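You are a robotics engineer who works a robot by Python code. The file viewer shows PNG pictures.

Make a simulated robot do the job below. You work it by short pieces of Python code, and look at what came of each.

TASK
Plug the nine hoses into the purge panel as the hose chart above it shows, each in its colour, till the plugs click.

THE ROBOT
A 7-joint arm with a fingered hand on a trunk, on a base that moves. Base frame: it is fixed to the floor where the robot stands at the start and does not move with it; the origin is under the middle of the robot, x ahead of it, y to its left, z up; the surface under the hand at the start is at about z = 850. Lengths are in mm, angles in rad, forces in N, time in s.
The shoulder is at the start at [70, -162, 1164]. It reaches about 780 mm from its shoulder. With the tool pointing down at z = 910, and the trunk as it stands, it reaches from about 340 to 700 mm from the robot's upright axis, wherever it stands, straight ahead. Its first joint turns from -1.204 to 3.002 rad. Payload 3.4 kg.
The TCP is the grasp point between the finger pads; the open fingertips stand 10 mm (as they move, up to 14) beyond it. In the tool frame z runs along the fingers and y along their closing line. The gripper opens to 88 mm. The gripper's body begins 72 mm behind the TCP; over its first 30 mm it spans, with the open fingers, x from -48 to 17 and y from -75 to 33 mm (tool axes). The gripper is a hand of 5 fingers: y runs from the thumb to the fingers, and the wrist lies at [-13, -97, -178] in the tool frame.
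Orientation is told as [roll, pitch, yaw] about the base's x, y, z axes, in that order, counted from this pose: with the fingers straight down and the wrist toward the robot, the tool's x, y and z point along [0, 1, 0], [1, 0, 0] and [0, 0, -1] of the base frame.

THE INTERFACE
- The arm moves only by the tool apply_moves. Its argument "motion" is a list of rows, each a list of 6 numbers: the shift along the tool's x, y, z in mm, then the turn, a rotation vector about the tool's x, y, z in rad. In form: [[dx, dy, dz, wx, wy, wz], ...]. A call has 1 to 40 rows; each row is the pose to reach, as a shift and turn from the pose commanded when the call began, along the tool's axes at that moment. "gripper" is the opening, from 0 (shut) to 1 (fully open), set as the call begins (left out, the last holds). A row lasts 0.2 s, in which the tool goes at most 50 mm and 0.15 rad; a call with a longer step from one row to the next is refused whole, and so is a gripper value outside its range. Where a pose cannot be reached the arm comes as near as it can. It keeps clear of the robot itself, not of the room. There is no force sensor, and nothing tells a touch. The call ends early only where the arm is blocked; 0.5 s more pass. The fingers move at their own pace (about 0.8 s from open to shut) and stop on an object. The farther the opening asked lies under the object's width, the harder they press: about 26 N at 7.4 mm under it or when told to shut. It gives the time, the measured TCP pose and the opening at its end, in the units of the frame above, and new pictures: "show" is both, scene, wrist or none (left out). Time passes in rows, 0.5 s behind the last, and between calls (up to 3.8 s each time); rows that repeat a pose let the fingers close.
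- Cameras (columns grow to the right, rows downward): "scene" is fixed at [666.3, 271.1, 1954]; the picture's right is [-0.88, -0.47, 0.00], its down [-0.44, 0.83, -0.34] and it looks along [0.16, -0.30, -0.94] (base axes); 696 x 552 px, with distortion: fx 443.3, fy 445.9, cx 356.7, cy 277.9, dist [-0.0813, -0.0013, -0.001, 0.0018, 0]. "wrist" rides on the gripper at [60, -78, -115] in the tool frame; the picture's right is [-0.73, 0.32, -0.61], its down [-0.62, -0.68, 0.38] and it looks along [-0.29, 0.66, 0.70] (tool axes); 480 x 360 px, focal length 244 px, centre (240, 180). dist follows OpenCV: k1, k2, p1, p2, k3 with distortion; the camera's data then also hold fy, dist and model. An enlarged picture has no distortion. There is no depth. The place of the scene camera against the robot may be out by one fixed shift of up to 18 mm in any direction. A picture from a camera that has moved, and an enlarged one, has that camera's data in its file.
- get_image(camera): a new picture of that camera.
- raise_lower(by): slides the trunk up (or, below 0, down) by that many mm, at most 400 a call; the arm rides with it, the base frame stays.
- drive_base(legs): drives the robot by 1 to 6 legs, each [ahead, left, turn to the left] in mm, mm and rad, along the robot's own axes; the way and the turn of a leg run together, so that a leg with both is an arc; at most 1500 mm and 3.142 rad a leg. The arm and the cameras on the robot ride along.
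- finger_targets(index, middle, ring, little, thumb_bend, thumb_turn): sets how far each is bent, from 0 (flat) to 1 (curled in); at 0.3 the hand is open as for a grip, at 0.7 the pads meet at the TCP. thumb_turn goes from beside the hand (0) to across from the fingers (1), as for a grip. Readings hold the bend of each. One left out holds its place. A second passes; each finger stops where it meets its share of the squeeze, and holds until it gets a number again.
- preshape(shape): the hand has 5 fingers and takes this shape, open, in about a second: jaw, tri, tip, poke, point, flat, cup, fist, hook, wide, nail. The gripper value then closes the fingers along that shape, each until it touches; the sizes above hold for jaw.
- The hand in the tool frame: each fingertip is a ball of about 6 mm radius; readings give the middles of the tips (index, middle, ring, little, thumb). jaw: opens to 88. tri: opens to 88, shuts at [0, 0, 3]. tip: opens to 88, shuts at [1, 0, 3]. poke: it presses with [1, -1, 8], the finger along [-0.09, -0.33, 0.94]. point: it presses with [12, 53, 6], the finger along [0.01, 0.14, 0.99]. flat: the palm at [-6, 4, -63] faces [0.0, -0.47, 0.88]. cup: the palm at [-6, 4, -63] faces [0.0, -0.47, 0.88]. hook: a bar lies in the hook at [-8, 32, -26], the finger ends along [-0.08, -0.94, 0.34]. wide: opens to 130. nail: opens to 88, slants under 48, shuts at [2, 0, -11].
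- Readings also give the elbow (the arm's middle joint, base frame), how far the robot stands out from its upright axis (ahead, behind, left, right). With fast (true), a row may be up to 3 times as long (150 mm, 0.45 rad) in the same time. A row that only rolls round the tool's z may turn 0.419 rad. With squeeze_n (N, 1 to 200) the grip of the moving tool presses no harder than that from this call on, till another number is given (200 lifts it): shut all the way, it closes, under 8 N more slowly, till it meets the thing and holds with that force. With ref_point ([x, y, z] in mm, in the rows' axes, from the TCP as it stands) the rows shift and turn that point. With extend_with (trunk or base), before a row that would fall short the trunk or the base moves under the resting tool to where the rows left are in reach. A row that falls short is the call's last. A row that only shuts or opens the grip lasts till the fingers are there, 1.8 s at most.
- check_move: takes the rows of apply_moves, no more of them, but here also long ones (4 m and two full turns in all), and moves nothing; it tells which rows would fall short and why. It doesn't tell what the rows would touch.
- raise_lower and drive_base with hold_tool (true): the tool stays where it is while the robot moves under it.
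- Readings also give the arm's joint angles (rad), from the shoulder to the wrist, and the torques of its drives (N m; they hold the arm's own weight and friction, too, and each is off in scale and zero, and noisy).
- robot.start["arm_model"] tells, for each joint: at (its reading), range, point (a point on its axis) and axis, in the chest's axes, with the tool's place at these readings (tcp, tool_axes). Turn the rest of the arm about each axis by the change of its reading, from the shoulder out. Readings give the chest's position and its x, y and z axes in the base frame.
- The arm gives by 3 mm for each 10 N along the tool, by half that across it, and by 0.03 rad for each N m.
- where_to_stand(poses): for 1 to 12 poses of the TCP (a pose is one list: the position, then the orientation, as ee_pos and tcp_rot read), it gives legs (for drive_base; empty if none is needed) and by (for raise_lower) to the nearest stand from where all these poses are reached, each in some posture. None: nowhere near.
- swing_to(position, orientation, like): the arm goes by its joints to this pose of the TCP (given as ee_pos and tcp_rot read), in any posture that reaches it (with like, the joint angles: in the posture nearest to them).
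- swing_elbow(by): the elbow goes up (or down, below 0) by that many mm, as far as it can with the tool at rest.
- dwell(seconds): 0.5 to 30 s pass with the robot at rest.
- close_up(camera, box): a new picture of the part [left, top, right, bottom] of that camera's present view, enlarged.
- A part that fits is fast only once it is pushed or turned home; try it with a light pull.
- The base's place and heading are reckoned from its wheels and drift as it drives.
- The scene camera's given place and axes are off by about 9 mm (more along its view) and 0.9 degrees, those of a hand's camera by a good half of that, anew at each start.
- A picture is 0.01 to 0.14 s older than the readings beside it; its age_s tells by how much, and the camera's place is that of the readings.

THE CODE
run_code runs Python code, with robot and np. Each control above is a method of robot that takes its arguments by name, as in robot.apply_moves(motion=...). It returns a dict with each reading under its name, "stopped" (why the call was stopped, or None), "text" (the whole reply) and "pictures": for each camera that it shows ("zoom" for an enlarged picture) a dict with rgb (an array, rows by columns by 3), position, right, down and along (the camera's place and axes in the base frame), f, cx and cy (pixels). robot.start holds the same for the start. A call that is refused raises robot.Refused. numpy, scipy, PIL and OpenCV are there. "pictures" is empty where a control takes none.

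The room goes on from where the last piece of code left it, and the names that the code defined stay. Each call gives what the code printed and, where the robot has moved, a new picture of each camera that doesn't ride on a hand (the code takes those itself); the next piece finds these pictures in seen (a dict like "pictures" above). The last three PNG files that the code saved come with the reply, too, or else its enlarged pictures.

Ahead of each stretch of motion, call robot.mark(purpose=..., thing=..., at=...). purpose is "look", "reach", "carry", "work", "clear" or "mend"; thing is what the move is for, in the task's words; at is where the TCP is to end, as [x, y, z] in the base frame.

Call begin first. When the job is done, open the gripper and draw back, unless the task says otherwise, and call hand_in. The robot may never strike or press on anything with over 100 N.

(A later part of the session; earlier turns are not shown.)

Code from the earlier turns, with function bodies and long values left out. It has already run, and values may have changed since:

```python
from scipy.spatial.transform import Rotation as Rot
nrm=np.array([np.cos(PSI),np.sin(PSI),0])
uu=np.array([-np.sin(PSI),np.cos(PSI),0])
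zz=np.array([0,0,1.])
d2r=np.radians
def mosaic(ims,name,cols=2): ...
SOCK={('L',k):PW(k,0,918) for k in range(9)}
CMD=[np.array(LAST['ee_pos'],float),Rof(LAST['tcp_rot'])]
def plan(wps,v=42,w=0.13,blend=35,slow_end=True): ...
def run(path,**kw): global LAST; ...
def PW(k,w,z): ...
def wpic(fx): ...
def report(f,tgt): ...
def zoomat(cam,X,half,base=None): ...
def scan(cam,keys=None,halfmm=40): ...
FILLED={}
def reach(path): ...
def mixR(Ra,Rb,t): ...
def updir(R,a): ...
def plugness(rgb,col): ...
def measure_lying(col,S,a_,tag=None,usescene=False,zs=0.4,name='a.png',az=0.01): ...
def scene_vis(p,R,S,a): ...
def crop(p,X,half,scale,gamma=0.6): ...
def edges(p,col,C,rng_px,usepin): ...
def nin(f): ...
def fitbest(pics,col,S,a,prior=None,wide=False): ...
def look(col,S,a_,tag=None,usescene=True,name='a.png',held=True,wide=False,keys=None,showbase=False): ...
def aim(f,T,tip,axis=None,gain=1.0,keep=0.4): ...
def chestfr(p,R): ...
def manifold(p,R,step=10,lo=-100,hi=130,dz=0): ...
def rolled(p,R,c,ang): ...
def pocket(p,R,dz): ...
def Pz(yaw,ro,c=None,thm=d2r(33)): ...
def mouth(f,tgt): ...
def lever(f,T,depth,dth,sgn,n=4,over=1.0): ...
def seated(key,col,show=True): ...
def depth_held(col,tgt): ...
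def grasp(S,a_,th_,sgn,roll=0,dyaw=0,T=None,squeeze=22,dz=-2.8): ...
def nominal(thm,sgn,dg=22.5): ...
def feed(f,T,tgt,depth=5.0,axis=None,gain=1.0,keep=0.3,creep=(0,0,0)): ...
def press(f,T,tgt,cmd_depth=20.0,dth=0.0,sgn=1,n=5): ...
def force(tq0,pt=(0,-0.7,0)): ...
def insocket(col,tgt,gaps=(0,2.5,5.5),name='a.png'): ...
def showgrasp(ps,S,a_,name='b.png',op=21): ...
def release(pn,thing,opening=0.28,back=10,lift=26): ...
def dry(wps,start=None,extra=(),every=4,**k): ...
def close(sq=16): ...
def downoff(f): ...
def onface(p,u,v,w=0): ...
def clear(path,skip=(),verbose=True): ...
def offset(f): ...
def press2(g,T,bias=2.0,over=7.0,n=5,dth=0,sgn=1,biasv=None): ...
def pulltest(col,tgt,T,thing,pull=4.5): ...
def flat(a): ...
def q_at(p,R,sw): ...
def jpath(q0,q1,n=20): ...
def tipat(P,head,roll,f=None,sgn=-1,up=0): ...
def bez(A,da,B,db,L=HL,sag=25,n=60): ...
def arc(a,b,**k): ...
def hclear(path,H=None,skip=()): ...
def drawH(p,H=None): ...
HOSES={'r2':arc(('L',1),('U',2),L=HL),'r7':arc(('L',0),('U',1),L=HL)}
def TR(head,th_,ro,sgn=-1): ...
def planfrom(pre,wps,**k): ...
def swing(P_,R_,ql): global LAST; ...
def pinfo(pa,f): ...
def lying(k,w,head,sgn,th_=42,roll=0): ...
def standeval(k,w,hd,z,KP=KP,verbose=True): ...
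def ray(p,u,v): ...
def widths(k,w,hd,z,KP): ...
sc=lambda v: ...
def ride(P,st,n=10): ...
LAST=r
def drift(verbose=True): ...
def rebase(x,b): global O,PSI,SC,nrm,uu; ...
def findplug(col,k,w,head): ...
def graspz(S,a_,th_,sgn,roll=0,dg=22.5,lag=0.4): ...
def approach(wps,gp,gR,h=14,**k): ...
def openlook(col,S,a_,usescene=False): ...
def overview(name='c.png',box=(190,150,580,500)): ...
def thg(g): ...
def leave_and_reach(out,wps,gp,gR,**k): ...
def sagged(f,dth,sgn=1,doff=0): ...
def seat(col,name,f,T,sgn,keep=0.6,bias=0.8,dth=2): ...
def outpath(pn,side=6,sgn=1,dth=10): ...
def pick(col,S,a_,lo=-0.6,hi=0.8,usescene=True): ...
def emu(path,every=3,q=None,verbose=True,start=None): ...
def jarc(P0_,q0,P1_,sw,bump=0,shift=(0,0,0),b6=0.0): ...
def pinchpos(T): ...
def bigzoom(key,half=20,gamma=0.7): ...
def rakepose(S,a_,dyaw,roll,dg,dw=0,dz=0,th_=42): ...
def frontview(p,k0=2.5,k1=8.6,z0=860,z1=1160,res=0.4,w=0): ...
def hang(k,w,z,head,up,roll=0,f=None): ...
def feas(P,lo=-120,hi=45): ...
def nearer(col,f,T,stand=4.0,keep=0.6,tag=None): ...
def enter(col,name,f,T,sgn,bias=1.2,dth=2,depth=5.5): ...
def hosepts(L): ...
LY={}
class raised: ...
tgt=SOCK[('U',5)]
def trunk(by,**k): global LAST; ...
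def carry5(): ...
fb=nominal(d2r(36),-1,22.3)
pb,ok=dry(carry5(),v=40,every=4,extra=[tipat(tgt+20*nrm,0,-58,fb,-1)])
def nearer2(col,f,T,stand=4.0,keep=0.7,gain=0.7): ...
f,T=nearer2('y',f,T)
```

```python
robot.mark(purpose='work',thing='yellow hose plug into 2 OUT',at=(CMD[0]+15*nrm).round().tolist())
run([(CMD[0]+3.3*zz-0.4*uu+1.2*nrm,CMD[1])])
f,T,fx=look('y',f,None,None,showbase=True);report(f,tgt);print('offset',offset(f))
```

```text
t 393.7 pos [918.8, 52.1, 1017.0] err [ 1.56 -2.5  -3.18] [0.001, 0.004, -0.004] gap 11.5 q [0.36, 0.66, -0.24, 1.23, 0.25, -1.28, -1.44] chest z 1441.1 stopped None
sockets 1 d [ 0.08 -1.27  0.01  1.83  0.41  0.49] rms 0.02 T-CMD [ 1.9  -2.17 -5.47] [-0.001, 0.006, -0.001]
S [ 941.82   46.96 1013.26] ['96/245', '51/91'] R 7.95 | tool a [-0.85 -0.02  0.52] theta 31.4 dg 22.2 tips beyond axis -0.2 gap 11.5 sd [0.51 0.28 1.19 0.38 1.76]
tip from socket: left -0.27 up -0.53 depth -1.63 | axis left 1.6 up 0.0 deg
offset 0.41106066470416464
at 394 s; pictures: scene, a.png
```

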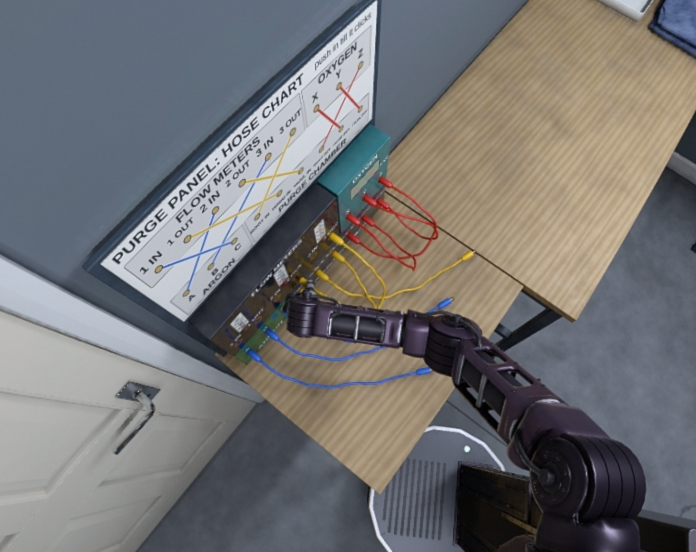

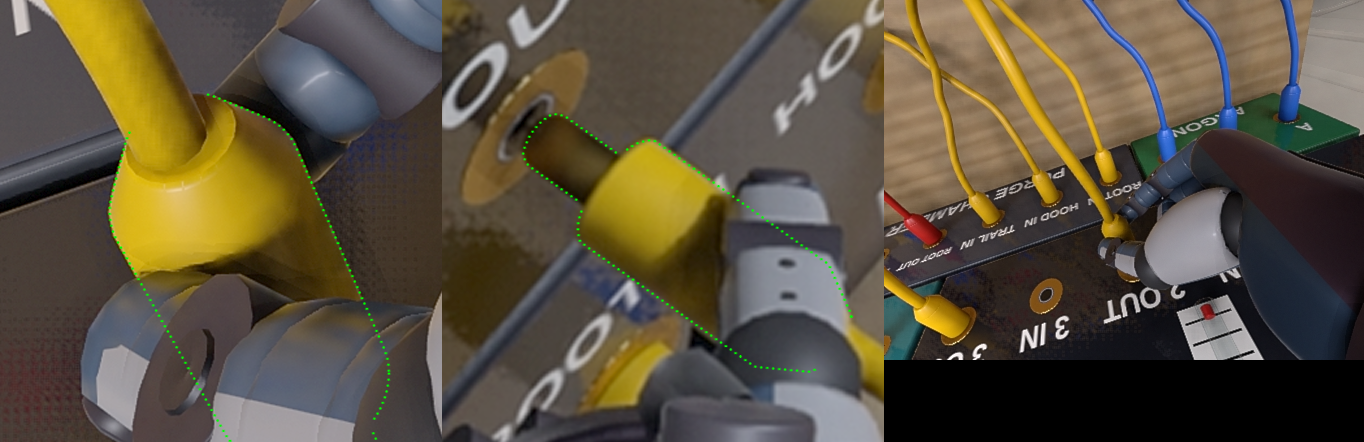

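```python
f['tip']=f['tip']+0.3*zz
g,T=enter('y','yellow hose plug into 2 OUT',f,T,-1,bias=1.0,dth=3.5,depth=6.0)
```

```text
4 rows {'panel': (6.1, 3, 'little'), 'table': (148.9, 0, 'iDIP'), 'plugs': (80.6, 3, 'iTip', ('L', 5))}
every row is in reach
t 394.7 pos [925.0, 51.8, 1017.3] err [ 0.19 -1.77 -3.11] [0.001, 0.005, -0.004] gap 11.9 q [0.39, 0.65, -0.25, 1.19, 0.25, -1.26, -1.46] chest z 1440.7 stopped None
gap 9.64 lean left 0.7 up -1.3 ['98/245', '29/91'] dg 21.1 lag [-0.04  1.27  4.74] F [2.73 1.42 1.2 ] [-0.1 11.   3.5] [  0.9 -11.2   1.6]
theta 32.8 offset 0.64
pinch from socket axis: toward thumb 1.46 toward hand -0.53 depth -30.89
6 rows {'panel': (-0.5, 5, 'little'), 'table': (148.4, 0, 'iDIP'), 'plugs': (80.1, 0, 'iTip', ('L', 5))}
t 396.3 pos [935.8, 50.8, 1016.4] err [-7.7   0.65 -4.11] [-0.001, 0.008, -0.003] gap 10.3 q [0.41, 0.66, -0.26, 1.14, 0.26, -1.19, -1.51] chest z 1442.7 stopped None
gap 0.16 lean left 0.5 up -1.7 ['87/237', '28/90'] dg 19.2 lag [7.35 0.6  4.32] F [18.29  0.11  0.03] [-0.1 11.   3.5] [  2.7 -10.4   2.8]
theta 36.7 offset 0.03
1 rows {'panel': (6.5, 0, 'little'), 'table': (144.6, 0, 'iDIP'), 'plugs': (76.4, 0, 'iTip', ('L', 5))}
pinch from socket axis: toward thumb 1.60 toward hand 0.23 depth -19.09
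at 396 s; pictures: scene, b.png, a.png
```

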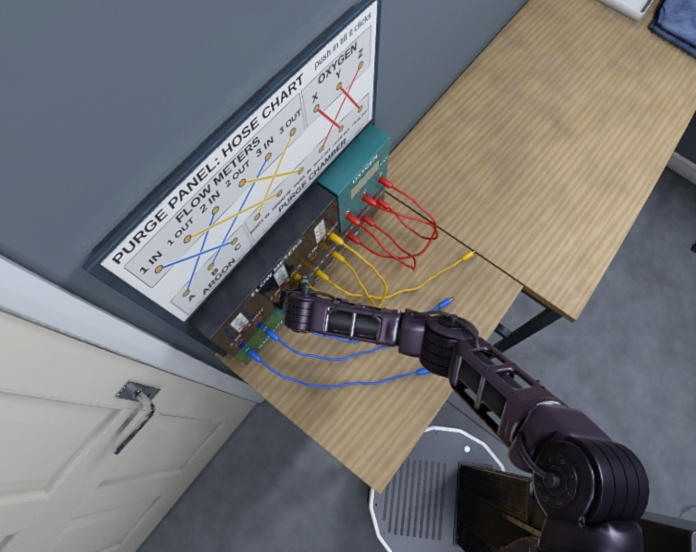

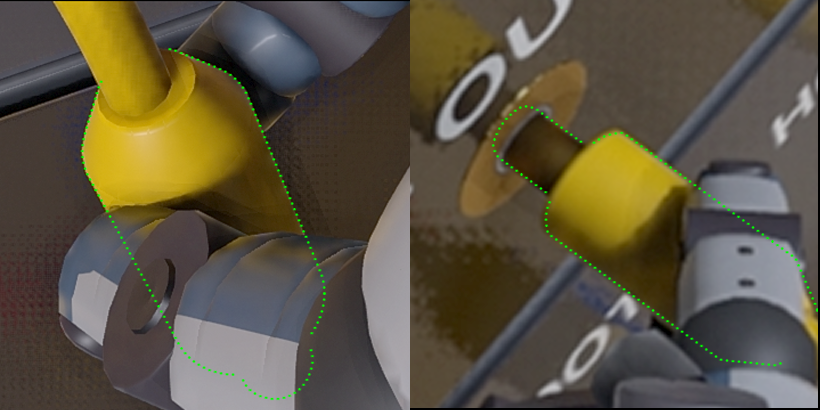

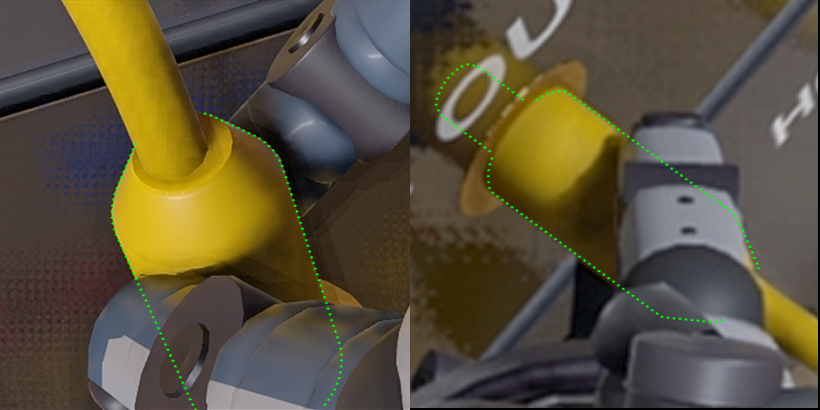

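```python
mosaic([bigzoom(('U',5),14),bigzoom(('U',3),14)],'b.png');seated(('U',5),'y');seated(('U',3),'y');
```

```text
('U', 5) y shoulder gap -0.27 yaw -0.3 ['31/91']
('U', 3) y shoulder gap -0.55 yaw 0.1 ['64/90']
at 396 s; pictures: b.png
```

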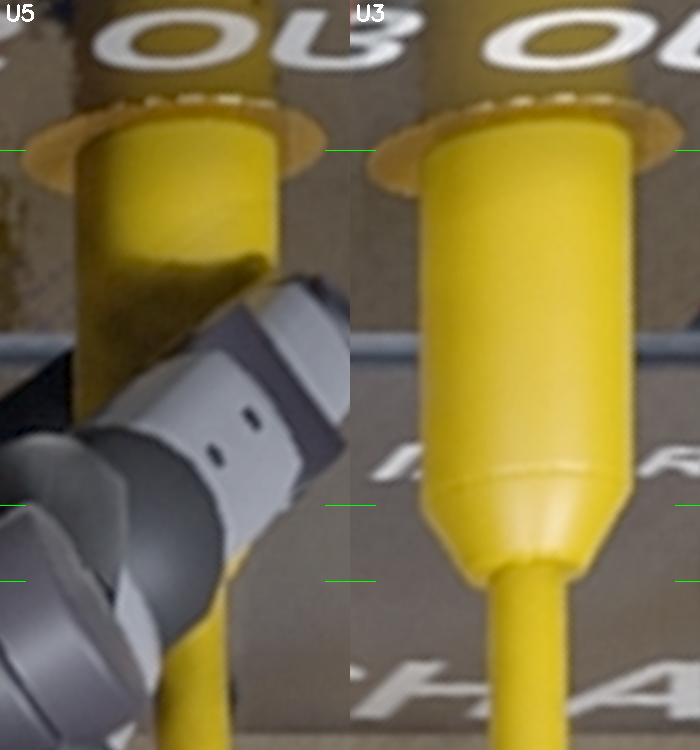

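```python
pn,g=pulltest('y',tgt,(T[0]+4.2*zz+0.6*uu,T[1]),'yellow plug in 2 OUT',pull=5.0)
mosaic([bigzoom(('U',5),14),bigzoom(('U',3),14)],'b.png');seated(('U',5),'y');
```

```text
t 397.1 pos [933.6, 50.3, 1016.2] err [ 4.24 -2.3  -4.19] [-0.002, -0.002, 0.004] gap 8.7 q [0.37, 0.67, -0.25, 1.22, 0.25, -1.21, -1.48] chest z 1441.8 stopped None
gap -0.18 lean left 0.9 up -2.3 ['80/227', '31/90'] dg 21.3 lag [-3.94  1.47  4.63] F [-7.73  2.11  3.03] [-0.1 11.   3.5] [ -0.9 -11.2   2.2]
('U', 5) y shoulder gap -0.34 yaw 0.3 ['34/91']
at 397 s; pictures: scene, a.png, b.png
```

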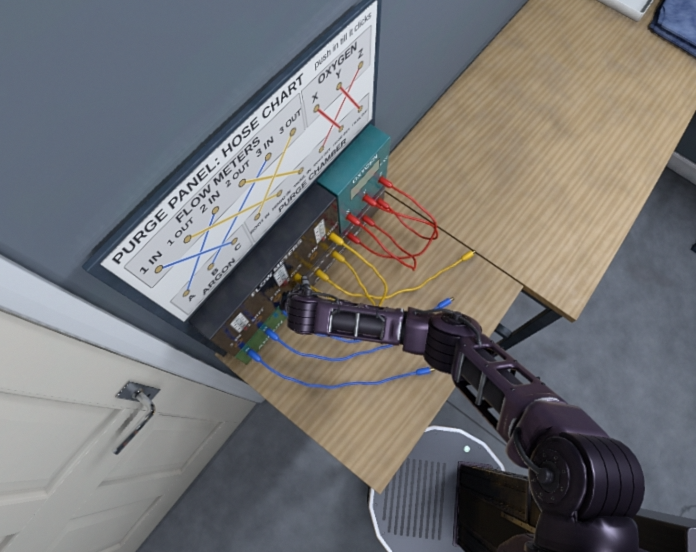

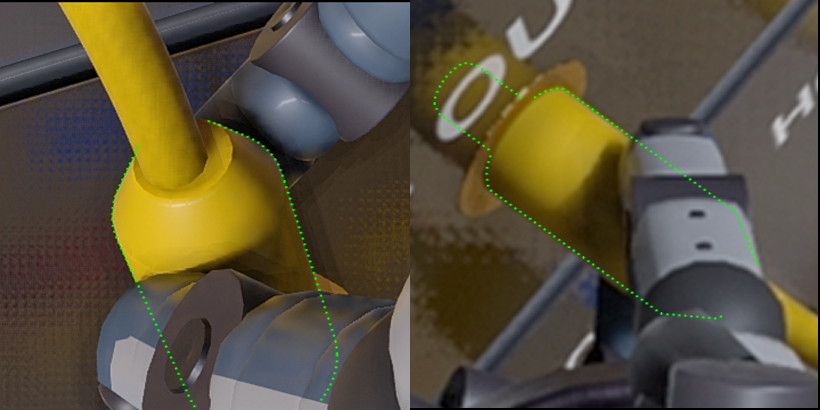

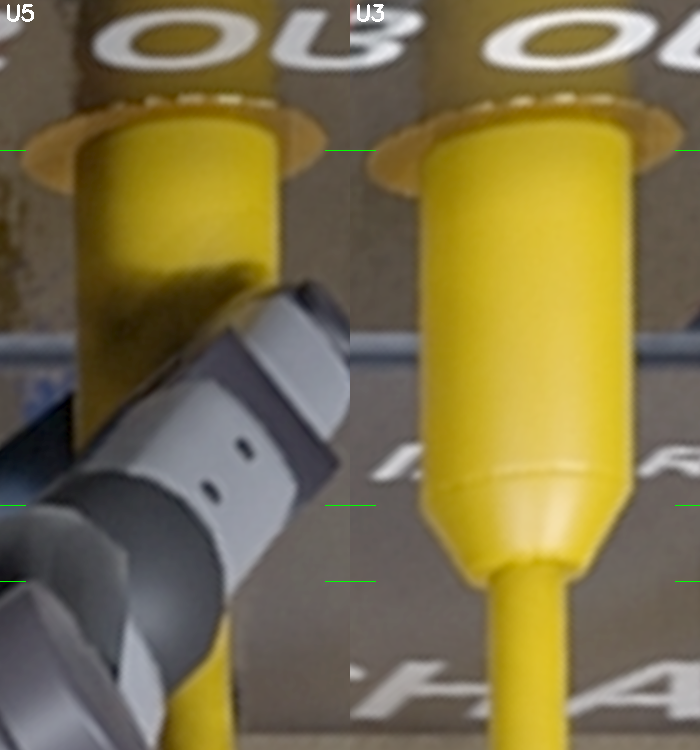

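```python
FILLED[('U',5)]='y'
HOSES['y5']=hosepts([(3,34,909),(3.05,80,893),(3.6,135,868),(4.0,180,880),(4.4,175,935),(4.8,120,990),(5,70,1009),(5,34,1014)])
def exitU(pn):
    R0_=CMD[1].copy();ud=updir(R0_,nrm)
    return [(pn,R0_),(pn-4*nrm,R0_),(pn-12*nrm+8*ud,R0_),(pn-24*nrm+22*ud+5*zz,R0_),(pn-36*nrm+36*ud+14*zz,R0_)]
out=exitU(pn)
S,a_,ps=findplug('y',-0.83,278,-109);LY['y6']=('y',S,a_)
gp,gR=graspz(S,a_,42,-1,dg=23.0,lag=0.0)
DZ=66
hov=(gp+[0,0,28+DZ],gR)
wps=[tipat(PW(4.6,125,1085),-22,-45,fb,-1,up=26),tipat(PW(2.8,215,1070),-58,-25,fb,-1,up=28),tipat(PW(0.7,272,1000),-90,-8,fb,-1,up=10),hov]
path=planfrom(out,wps,v=48,w=0.14);clear(path[3:],skip=[('U',5)]);hclear(path[4:]);reach(path);emu(path,2)
```

```text
y S [ 617.81 -274.62  856.7 ] kw [ -0.83 278.38] head -109.1 [-0.48 -0.88 -0.  ] ['75/77']
19 rows {'panel': (32.8, 0, 'little'), 'table': (107.6, 18, 'iDIP'), 'plugs': (100.7, 0, 'iTip', ('L', 5))}
hoses {'r2': (59.5, 14, 'iPIP'), 'r7': (47.3, 15, 'iPIP'), 'r4': (40.6, 15, 'iPIP'), 'F': (71.9, 9, 'iTip'), 'tube3': (114.8, 0, 'tTip'), 'tube5': (36.7, 0, 'tTip'), 'tube7': (63.5, 0, 'palmL'), 'b1': (122.3, 0, 'iTip'), 'b3': (139.5, 0, 'iPIP'), 'b9': (172.9, 0, 'iPIP'), 'y5': (36.8, 1, 'iTip')}
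every row is in reach
  row 2 [ 0.37  0.67 -0.25  1.23  0.26 -1.22 -1.48] err 0.0 swivel -40
  row 4 [ 0.32  0.7  -0.28  1.4   0.26 -1.33 -1.39] err 0.0 swivel -39
  row 6 [ 0.29  0.82 -0.41  1.58  0.3  -1.38 -1.15] err 0.0 swivel -29
  row 8 [ 0.04  0.85 -0.32  1.82  0.06 -1.38 -0.8 ] err 0.0 swivel -25
  row 10 [-0.19  0.77 -0.19  1.97 -0.23 -1.4  -0.57] err 0.0 swivel -28
  row 12 [-0.38  0.7  -0.04  2.02 -0.37 -1.39 -0.34] err 0.0 swivel -28
  row 14 [-0.54  0.62  0.13  2.04 -0.42 -1.36 -0.13] err 0.0 swivel -26
  row 16 [-0.63  0.56  0.31  1.95 -0.36 -1.23  0.06] err 0.0 swivel -22
  row 18 [-0.68  0.51  0.48  1.81 -0.24 -1.06  0.2 ] err 0.0 swivel -20
  row 20 [-0.61  0.51  0.6   1.5  -0.21 -0.87  0.34] err 0.0 swivel -22
  row 22 [-0.5   0.55  0.66  1.21 -0.24 -0.73  0.43] err 0.0 swivel -25
  least margin 0.02
at 397 s; pictures: scene, 2229_zoom.png
```

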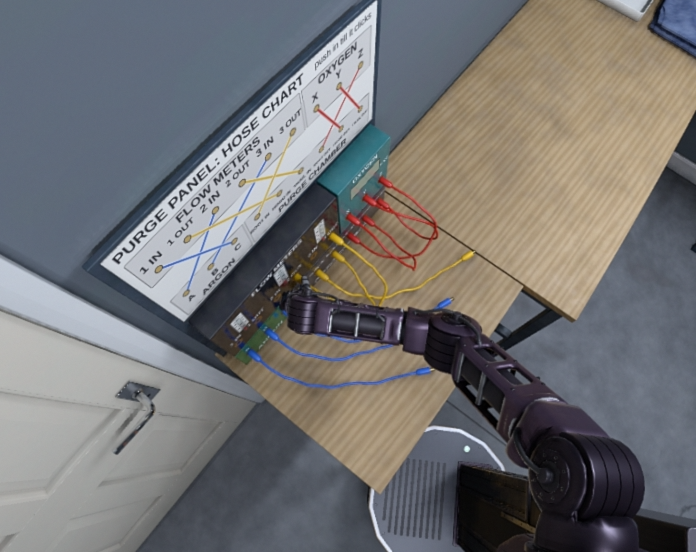

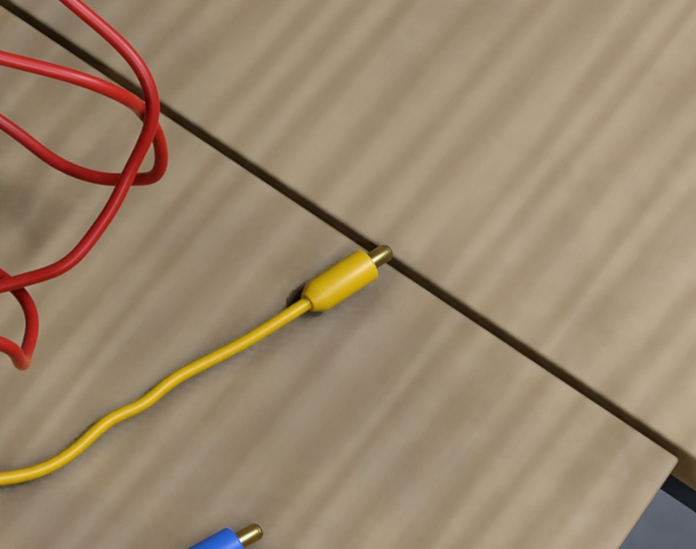

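```python
wps=[tipat(PW(4.8,105,1085),-18,-48,fb,-1,up=30),tipat(PW(3.0,205,1078),-55,-27,fb,-1,up=38),tipat(PW(0.8,272,1005),-90,-8,fb,-1,up=14),hov]
path=planfrom(out,wps,v=48,w=0.14);w=clear(path[3:],skip=[('U',5)]);hclear(path[4:]);emu(path,30)
if reach(path):
    robot.mark(purpose='clear',thing='yellow plug in 2 OUT',at=out[-1][0].round().tolist())
    run(path[:2],gripper=0.27)
    robot.mark(purpose='reach',thing='loose plug of the yellow hose from HOOD IN',at=gp.round().tolist())
    r=run(path[2:])
    if not r['stopped'] and np.linalg.norm(np.array(r['ee_pos'])-CMD[0])<8:
        trunk(-DZ)
        f,T=openlook('y',S,a_,False)
    overview('c.png')
    mosaic([bigzoom(('U',5),14),bigzoom(('U',3),14)],'b.png');seated(('U',5),'y');
```

```text
20 rows {'panel': (32.8, 0, 'little'), 'table': (107.6, 19, 'iDIP'), 'plugs': (100.7, 0, 'iTip', ('L', 5))}
hoses {'r2': (58.8, 15, 'iPIP'), 'r7': (46.7, 16, 'iPIP'), 'r4': (40.1, 16, 'iPIP'), 'F': (66.9, 11, 'iPIP'), 'tube3': (114.8, 0, 'tTip'), 'tube5': (36.7, 0, 'tTip'), 'tube7': (63.5, 0, 'palmL'), 'b1': (122.3, 0, 'iTip'), 'b3': (139.5, 0, 'iPIP'), 'b9': (172.3, 12, 'cam'), 'y5': (36.5, 2, 'iTip')}
  row 23 [-0.52  0.57  0.63  1.21 -0.23 -0.74  0.48] err 0.0 swivel -22
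  least margin 0.03
every row is in reach
t 398.1 pos [929.8, 51.2, 1017.3] err [-0.55 -1.23 -3.09] [0.0, 0.001, 0.001] gap 22.1 q [0.37, 0.67, -0.25, 1.21, 0.26, -1.21, -1.48] chest z 1442.3 stopped None
t 403.4 pos [628.1, -252.4, 951.0] err [-1.96  0.75 -3.48] [0.001, 0.003, -0.005] gap 23.1 q [-0.39, 0.45, 0.82, 1.2, -0.28, -0.7, 0.22] chest z 1440.9 stopped None
t 404.8 dz -64.2 err [-0.96  1.25 -4.98] gap 23.1 [-0.4, 17.1, 3.5] [0.6, -19.2, 2.1] stopped None
sockets 0 d [ 0.09  0.02 -0.84 -0.19  0.1  -0.02] rms 0.00 T-CMD [-0.6  -0.44 -5.67] [0.002, 0.003, -0.003]
S [ 617.3  -273.61  857.04] ['154/220'] R 7.90 | tool a [-0.74  0.02  0.68] theta 42.6 dg 21.9 tips beyond axis -25.2 gap 23.1 sd [0.11 0.48 0.2  0.41 0.4 ]
open offset -24.53 side -1.2
('U', 5) y shoulder gap -0.67 yaw 0.8 ['65/91']
at 405 s; pictures: scene, a.png, c.png, b.png
```

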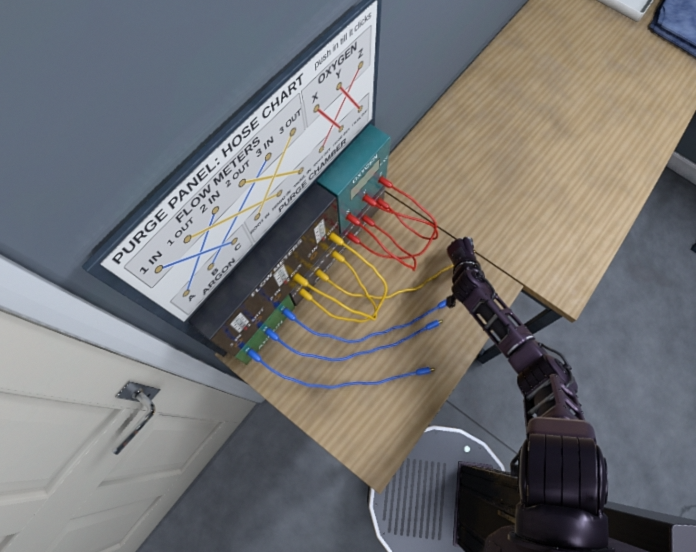

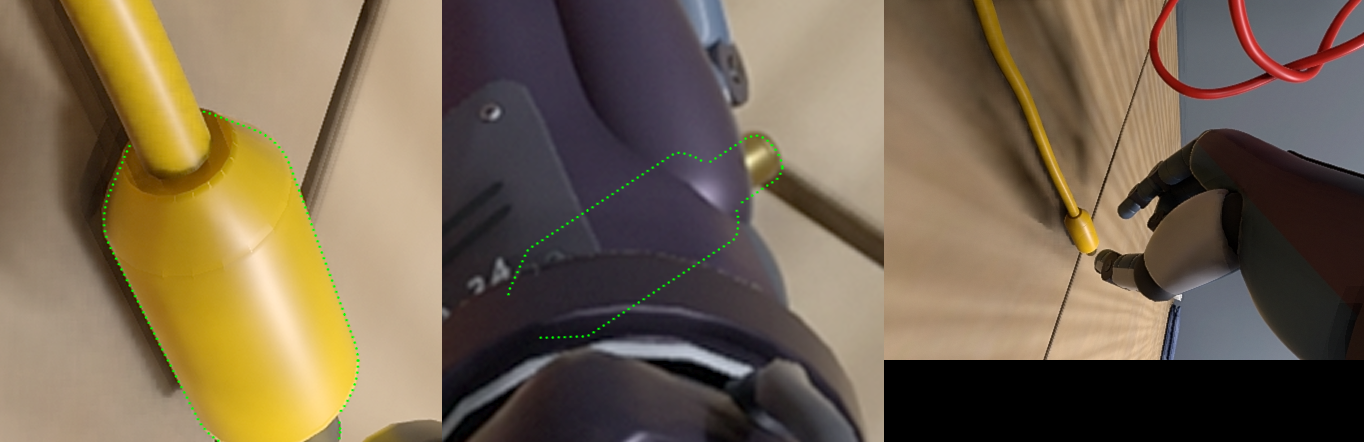

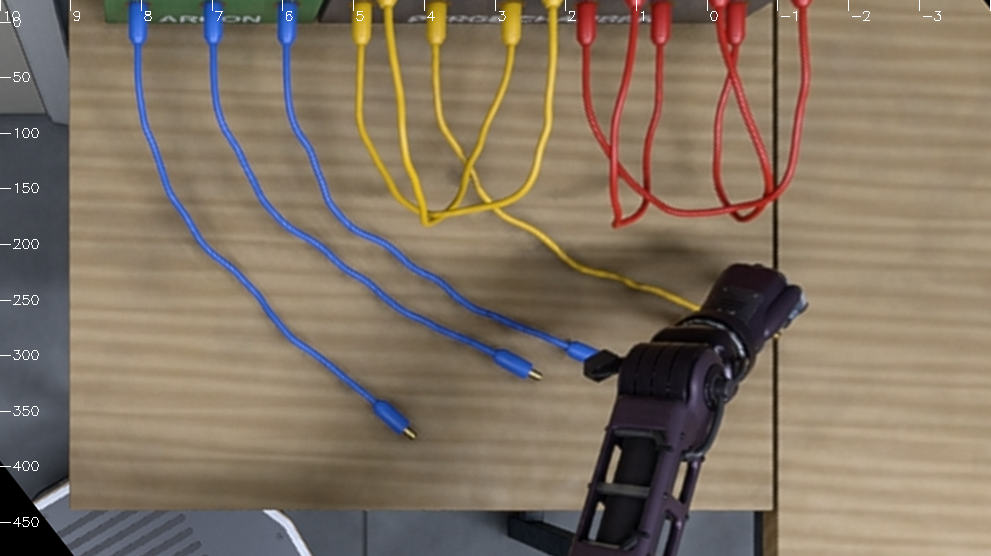

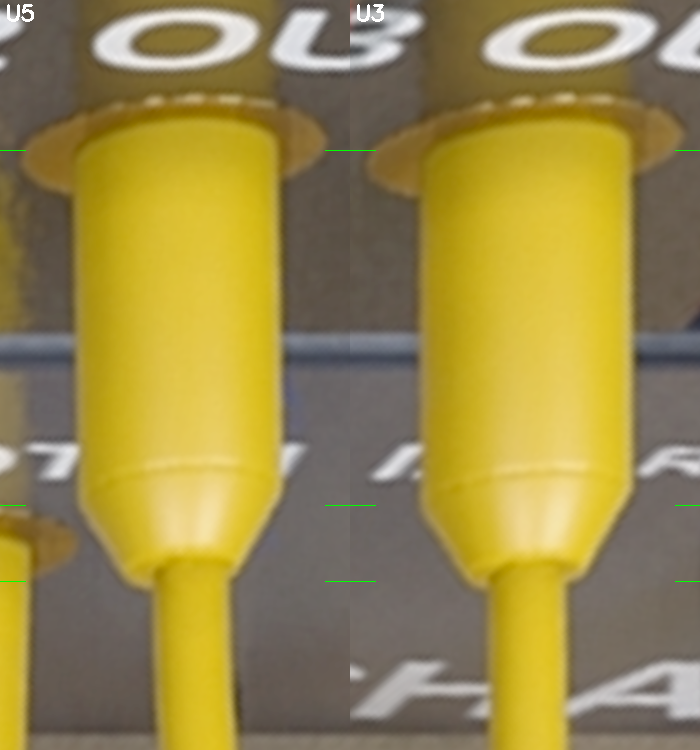

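```python
S=f['S'];a_=flat(f['a'])
dsp=(S-23.6*a_-[0,0,0.9])-(T[0]+T[1]@np.array([0.9,-0.5,3.0]));print(dsp)
gp=CMD[0]+dsp;gR=CMD[1].copy()
path=[(gp+[0,0,15],gR),(gp+[0,0,6],gR),(gp+[0,0,1.5],gR),(gp,gR)];clear(path)
if reach(path):
    run(path)
    f,T,ok=pick('y',S,a_,-0.35,0.75,False);print(ok)
```

```text
[  0.02   1.74 -25.64]
4 rows {'panel': (218.8, 0, 'iMCP'), 'table': (17.8, 3, 'iDIP'), 'plugs': (166.3, 3, 'iMCP', ('L', 0))}
every row is in reach
t 405.9 pos [629.4, -250.7, 860.4] err [-0.68  0.71 -4.24] [0.001, 0.003, -0.005] gap 23.1 q [-0.33, 0.44, 0.82, 1.08, -0.37, -0.61, 0.26] chest z 1376.8 stopped None
sockets 0 d [ 0.17  0.1  -0.45 -0.22  0.2  -0.04] rms 0.00 T-CMD [-0.34  0.04 -4.9 ] [0.001, 0.002, -0.004]
S [ 617.95 -272.35  857.92] ['96/217'] R 7.90 | tool a [-0.74  0.01  0.67] theta 42.0 dg 22.3 tips beyond axis 0.3 gap 23.1 sd [0.36 0.73 0.21 0.97 0.51]
open offset 1.00 side -0.3
False
at 406 s; pictures: scene, a.png
```

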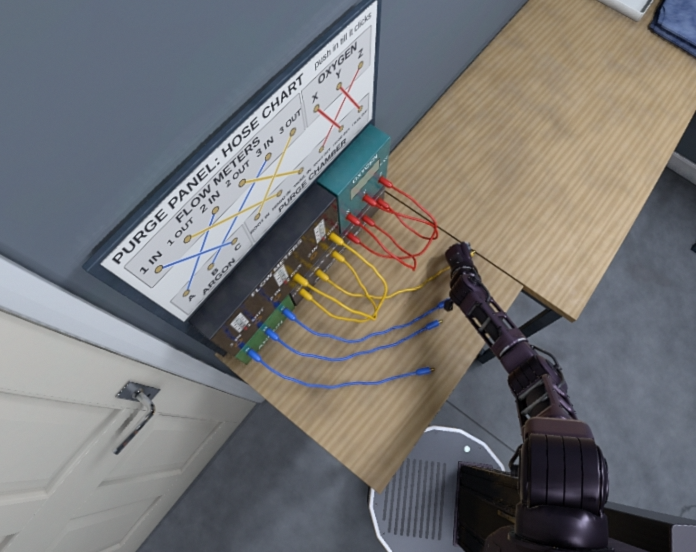

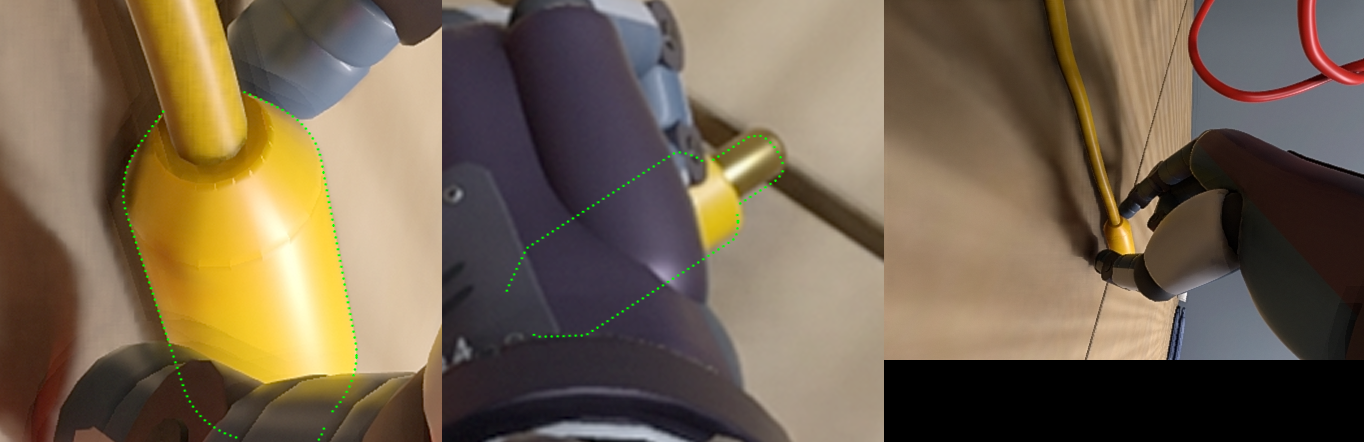

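```python
gp=CMD[0]+[0,0,0.9]
r=run([(gp,gR)]*2,gripper=0.0,squeeze_n=16);print(r['fingertips'][0],r['fingertips'][4])
f,T,fx=look('y',f['S'],f['a'],usescene=True,showbase=True);print('offset',offset(f))
tgt=SOCK[('U',7)]
fa=nominal(d2r(37),-1,22.5);fb=nominal(d2r(33.5),-1,22.5)
def carry7():
    return [tipat(PW(1.4,290,990),-85,-8,fa,-1,up=14),tipat(PW(3.6,235,1050),-55,-27,fb,-1,up=36),tipat(PW(5.6,150,1066),-26,-45,fb,-1,up=36),tipat(PW(6.8,60,1040),-7,-56,fb,-1,up=14),tipat(tgt-13*nrm+4*zz,0,-58,fb,-1,up=1)]
for dz_ in (66,75):
  with raised(dz_):
    pb=plan(carry7(),v=40);clear(pb);hclear(pb);emu(pb+[tipat(tgt+20*nrm,0,-58,fb,-1)],2)
```

```text
t 407.3 pos [629.3, -252.0, 860.2] err [-0.78 -0.59 -5.34] [0.003, 0.001, -0.004] gap 10.7 q [-0.33, 0.45, 0.82, 1.07, -0.36, -0.61, 0.26] chest z 1376.8 stopped None
[2.1, 9.2, 3.4] [-0.2, -11.6, 1.9]
sockets 0 d [ 0.01  0.13 -0.3  -0.22  0.01 -0.  ] rms 0.00 T-CMD [-0.39 -1.07 -5.58] [0.001, 0.001, -0.006]
S [ 617.54 -273.68  856.79] ['66/210', '24/77'] R 7.92 | tool a [-0.74  0.04  0.67] theta 42.4 dg 23.4 tips beyond axis -0.4 gap 10.7 sd [0.26 0.58 0.3  0.72 0.62]
offset -0.18393800398519924
20 rows {'panel': (33.4, 19, 'little'), 'table': (90.2, 0, 'iDIP'), 'plugs': (78.0, 19, 'iTip', ('L', 7))}
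hoses {'r2': (53.4, 2, 'iPIP'), 'r7': (35.9, 0, 'iMCP'), 'r4': (33.4, 0, 'iMCP'), 'F': (71.3, 7, 'iDIP'), 'tube3': (201.2, 11, 'iTip'), 'tube5': (85.4, 19, 'tTip'), 'tube7': (26.3, 19, 'little'), 'b1': (109.0, 19, 'iTip'), 'b3': (83.3, 19, 'iTip'), 'b9': (92.1, 19, 'iDIP'), 'y5': (71.1, 10, 'iTip')}
  row 2 [-0.45  0.34  0.74  1.41 -0.36 -0.74  0.17] err 0.0 swivel -39
  row 4 [-0.55  0.24  0.62  1.72 -0.41 -0.87  0.06] err 0.0 swivel -37
  row 6 [-0.55  0.2   0.47  1.89 -0.55 -0.99 -0.06] err 0.0 swivel -43
  row 8 [-0.49  0.19  0.3   1.95 -0.73 -1.11 -0.21] err 0.0 swivel -53
  row 10 [-0.39  0.19  0.14  1.95 -0.84 -1.19 -0.4 ] err 0.0 swivel -64
  row 12 [-0.23  0.2   0.01  1.88 -0.84 -1.23 -0.62] err 0.0 swivel -71
  row 14 [-0.06  0.2  -0.05  1.78 -0.72 -1.26 -0.87] err 0.0 swivel -73
  row 16 [ 0.12  0.19 -0.04  1.63 -0.52 -1.31 -1.15] err 0.0 swivel -75
  row 18 [ 0.33  0.18  0.    1.39 -0.36 -1.34 -1.41] err 0.0 swivel -78
  row 20 [ 0.47  0.2   0.    1.18 -0.27 -1.34 -1.53] err 0.0 swivel -78
  row 21 [ 0.61  0.22 -0.    0.92 -0.26 -1.23 -1.54] err 0.0 swivel -78
  least margin 0.07
20 rows {'panel': (33.4, 19, 'little'), 'table': (98.2, 0, 'iDIP'), 'plugs': (78.0, 19, 'iTip', ('L', 7))}
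hoses {'r2': (55.3, 2, 'iPIP'), 'r7': (40.7, 0, 'iMCP'), 'r4': (35.8, 0, 'iMCP'), 'F': (71.4, 7, 'iDIP'), 'tube3': (201.2, 11, 'iTip'), 'tube5': (85.4, 19, 'tTip'), 'tube7': (26.3, 19, 'little'), 'b1': (109.0, 19, 'iTip'), 'b3': (83.3, 19, 'iTip'), 'b9': (92.1, 19, 'iDIP'), 'y5': (70.9, 10, 'iTip')}
  row 2 [-0.44  0.34  0.74  1.39 -0.37 -0.73  0.18] err 0.0 swivel -39
  row 4 [-0.54  0.24  0.62  1.7  -0.43 -0.85  0.07] err 0.0 swivel -38
  row 6 [-0.54  0.19  0.47  1.85 -0.58 -0.97 -0.05] err 0.0 swivel -44
  row 8 [-0.48  0.17  0.31  1.91 -0.75 -1.08 -0.2 ] err 0.0 swivel -55
  row 10 [-0.38  0.18  0.15  1.91 -0.86 -1.16 -0.39] err 0.0 swivel -65
  row 12 [-0.23  0.19  0.02  1.85 -0.85 -1.2  -0.6 ] err 0.0 swivel -71
  row 14 [-0.06  0.2  -0.05  1.75 -0.73 -1.24 -0.85] err 0.0 swivel -73
  row 16 [ 0.12  0.2  -0.05  1.6  -0.52 -1.29 -1.12] err 0.0 swivel -74
  row 18 [ 0.33  0.2  -0.03  1.36 -0.35 -1.32 -1.37] err 0.0 swivel -76
  row 20 [ 0.47  0.22 -0.04  1.15 -0.24 -1.32 -1.49] err 0.0 swivel -75
  row 21 [ 0.62  0.23 -0.04  0.88 -0.23 -1.2  -1.5 ] err 0.0 swivel -76
  least margin 0.09
at 407 s; pictures: scene, a.png
```

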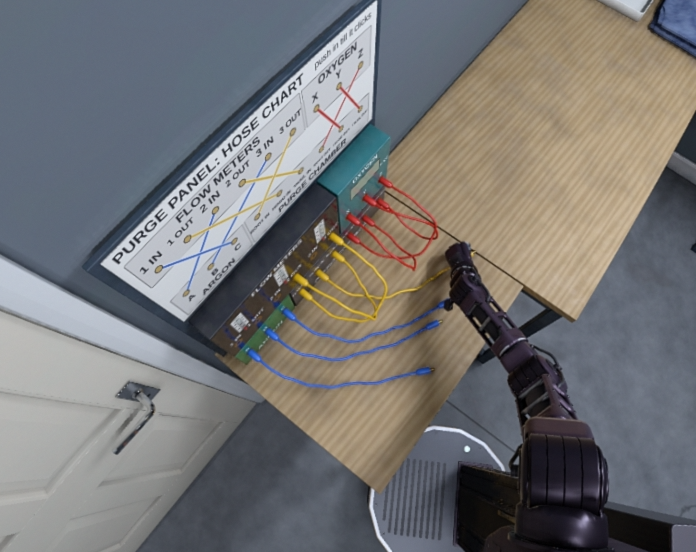

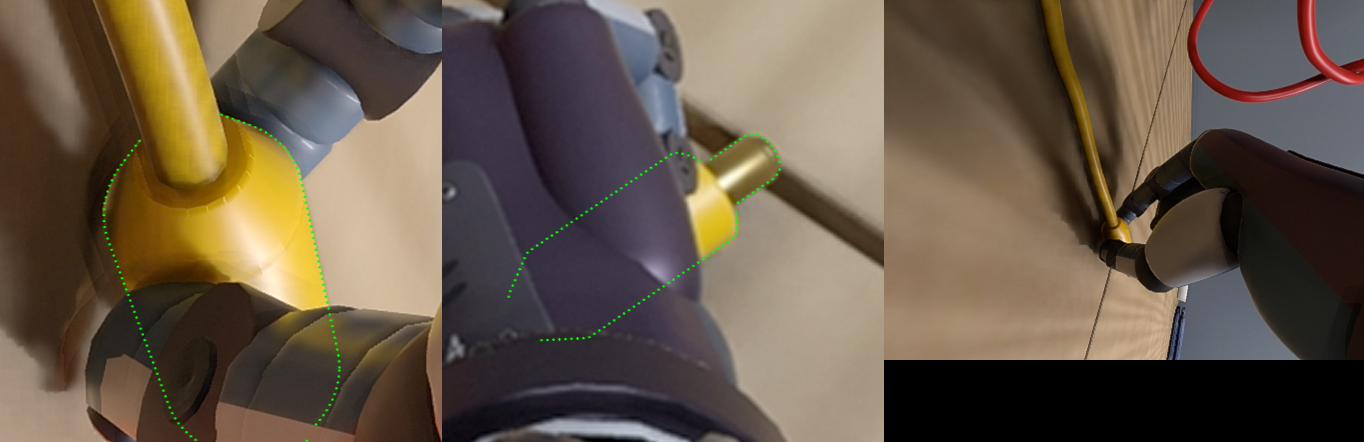

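```python
robot.mark(purpose='carry',thing='yellow hose plug to 1 OUT',at=pb[-1][0].round().tolist())
trunk(72)
pb,ok=dry(carry7(),v=40,every=5,extra=[tipat(tgt+20*nrm+4*zz,0,-58,fb,-1)])
d_=np.array(LAST['fingertips'][0])-LAST['fingertips'][4]
if ok and d_[1]>19:
    r=run(pb);print(r['fingertips'][0],r['fingertips'][4])
    TQ0=np.array(LAST['joint torques'])
    f,T,fx=look('y',fb,None,showbase=True,wide=True);report(f,tgt);print('offset',offset(f))
    overview('c.png')
```

```text
t 408.8 dz 72.0 err [-0.08 -0.09 -5.34] gap 10.2 [2.1, 9.2, 3.4] [-0.2, -11.6, 1.9] stopped None
20 rows {'panel': (33.4, 19, 'little'), 'table': (95.5, 0, 'iDIP'), 'plugs': (78.0, 19, 'iTip', ('L', 7))}
every row is in reach
  row 5 [-0.56  0.2   0.55  1.81 -0.48 -0.92  0.01] err 0.0 swivel -40
  row 10 [-0.38  0.18  0.14  1.92 -0.85 -1.17 -0.39] err 0.0 swivel -65
  row 15 [ 0.03  0.2  -0.05  1.69 -0.62 -1.27 -1.  ] err 0.0 swivel -74
  row 20 [ 0.47  0.21 -0.02  1.15 -0.25 -1.32 -1.5 ] err 0.0 swivel -76
  least margin 0.08
t 414.1 pos [930.3, 183.9, 1012.0] err [ 1.03  1.77 -5.79] [0.001, 0.002, 0.001] gap 10.2 q [0.47, 0.24, -0.06, 1.15, -0.22, -1.32, -1.48] chest z 1446.3 stopped None
[2.1, 9.2, 3.4] [1.9, -12.0, 1.4]
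sockets 1 d [ 0.65 -0.69 -0.12  1.06  0.88  0.1 ] rms 0.01 T-CMD [ 1.13  0.43 -6.85] [0.004, 0.005, 0.001]
S [ 952.55  174.25 1009.8 ] ['100/233', '60/93'] R 7.95 | tool a [-0.8  -0.    0.59] theta 36.4 dg 23.6 tips beyond axis -0.2 gap 10.2 sd [0.46 0.17 1.13 0.24 1.76]
tip from socket: left -1.97 up -4.14 depth -12.79 | axis left -2.5 up -0.7 deg
offset -0.3713670675692338
at 414 s; pictures: scene, a.png, c.png
```

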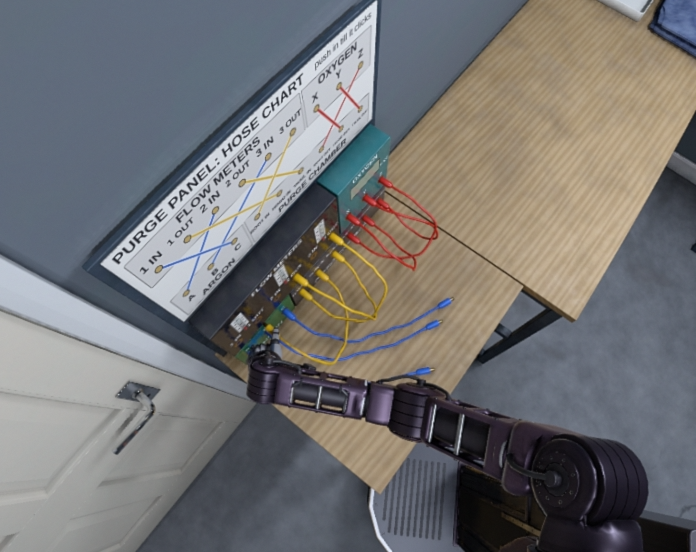

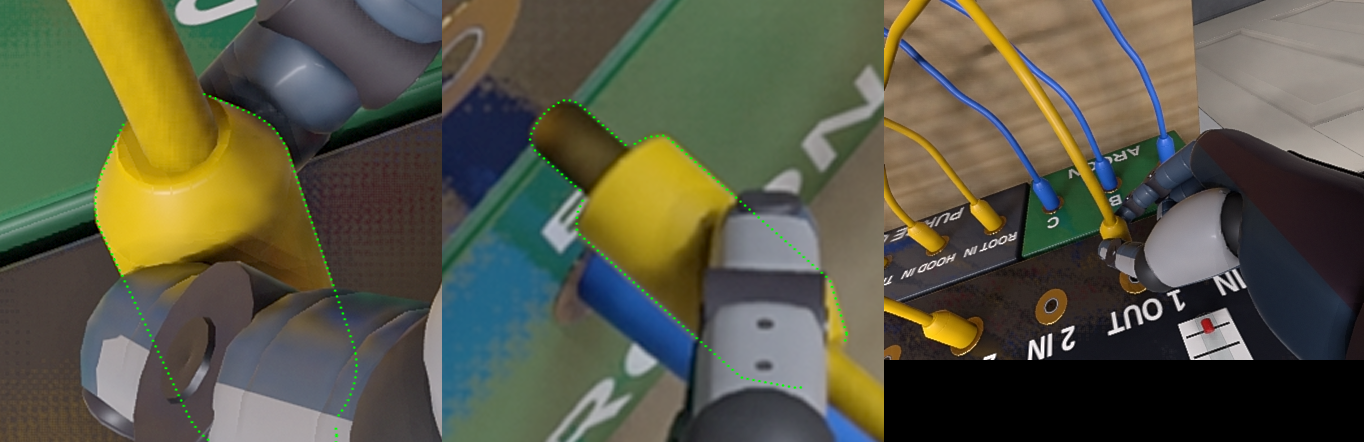

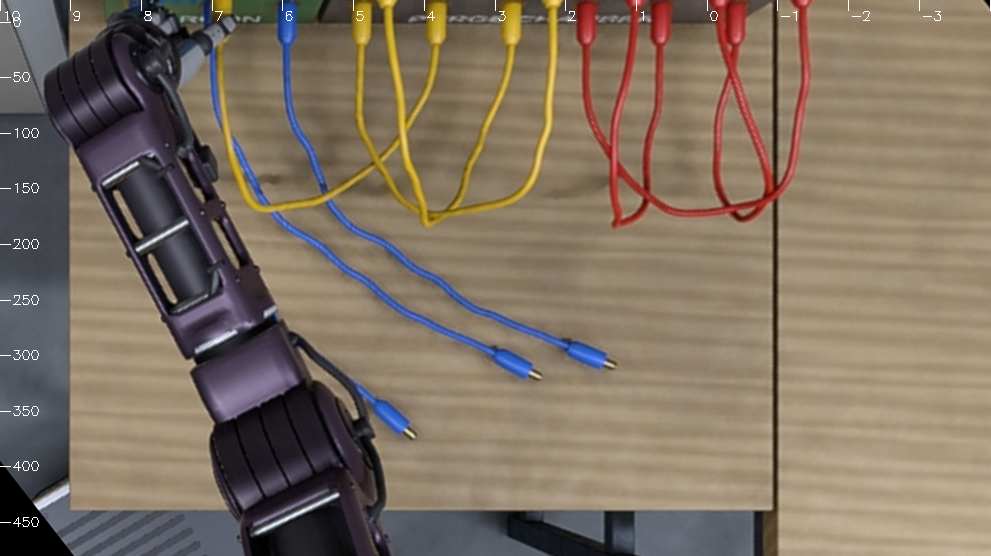

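```python
f,T=nearer2('y',f,T,stand=3.2,keep=1.0,gain=0.8)
```

```text
every row is in reach
t 415.2 pos [939.1, 181.4, 1016.1] err [ 0.41  0.16 -5.48] [-0.001, 0.002, -0.007] gap 10.1 q [0.48, 0.25, -0.07, 1.13, -0.21, -1.3, -1.5] chest z 1446.3 stopped None
sockets 1 d [ 1.46  0.52 -0.37 -0.75  1.43 -0.58] rms 0.01 T-CMD [ 0.25 -0.72 -6.69] [-0.003, 0.001, -0.005]
S [ 961.92  173.01 1013.74] ['99/233', '63/94'] R 7.98 | tool a [-0.81  0.    0.59] theta 35.9 dg 23.2 tips beyond axis -0.3 gap 10.1 sd [0.44 0.16 1.13 0.24 1.82]
tip from socket: left -1.11 up -0.03 depth -3.33 | axis left -0.2 up 0.1 deg
offset -0.5335272626021991
at 415 s; pictures: scene, a.png
```

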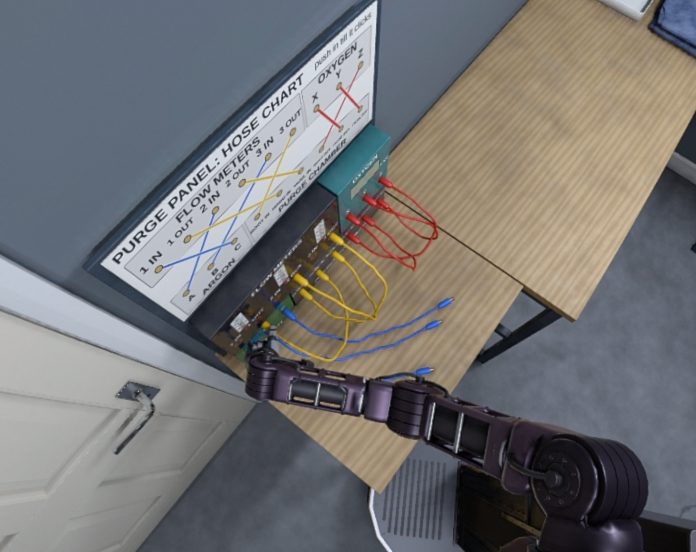

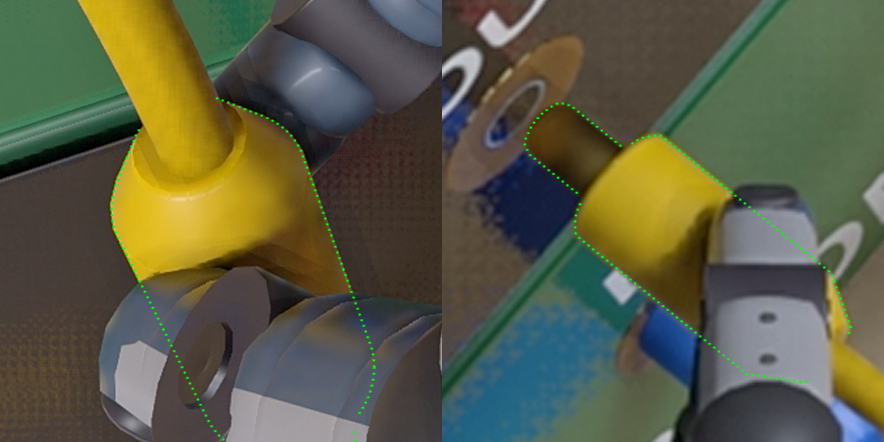

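```python
g,T=enter('y','yellow hose plug into 1 OUT',f,T,-1,bias=1.0,dth=2.5,depth=6.0)
```

```text
4 rows {'panel': (7.6, 3, 'little'), 'table': (149.7, 3, 'iDIP'), 'plugs': (82.0, 0, 'iTip', ('L', 7))}
every row is in reach
t 416.1 pos [946.8, 181.1, 1015.7] err [-1.26  0.36 -5.91] [-0.003, 0.002, -0.009] gap 10.2 q [0.52, 0.25, -0.07, 1.07, -0.21, -1.27, -1.5] chest z 1447.2 stopped None
gap 9.50 lean left -1.9 up -0.7 ['88/232', '39/94'] dg 22.5 lag [ 1.26 -0.47  6.96] F [ 4.15 -0.   -1.2 ] [2.5 9.5 2.9] [  0.9 -11.6   1.5]
theta 37.5 offset -0.26
pinch from socket axis: toward thumb -0.92 toward hand 1.45 depth -30.85
6 rows {'panel': (1.5, 5, 'little'), 'table': (149.4, 0, 'iDIP'), 'plugs': (81.7, 0, 'iTip', ('L', 7))}
t 417.7 pos [958.3, 178.0, 1016.3] err [-6.83  1.89 -5.75] [0.0, 0.007, -0.004] gap 9.9 q [0.55, 0.26, -0.08, 1.01, -0.19, -1.21, -1.53] chest z 1447.2 stopped None
gap 0.02 lean left 0.3 up 0.9 ['73/237', '38/94'] dg 21.1 lag [ 7.38 -1.32  7.41] F [16.36 -0.85 -1.49] [2.5 9.5 2.9] [  3.4 -10.6   2.4]
theta 37.3 offset -1.06
1 rows {'panel': (8.3, 0, 'little'), 'table': (142.5, 0, 'iDIP'), 'plugs': (75.1, 0, 'iTip', ('L', 7))}
pinch from socket axis: toward thumb -0.51 toward hand 0.81 depth -19.24
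at 418 s; pictures: scene, b.png, a.png
```

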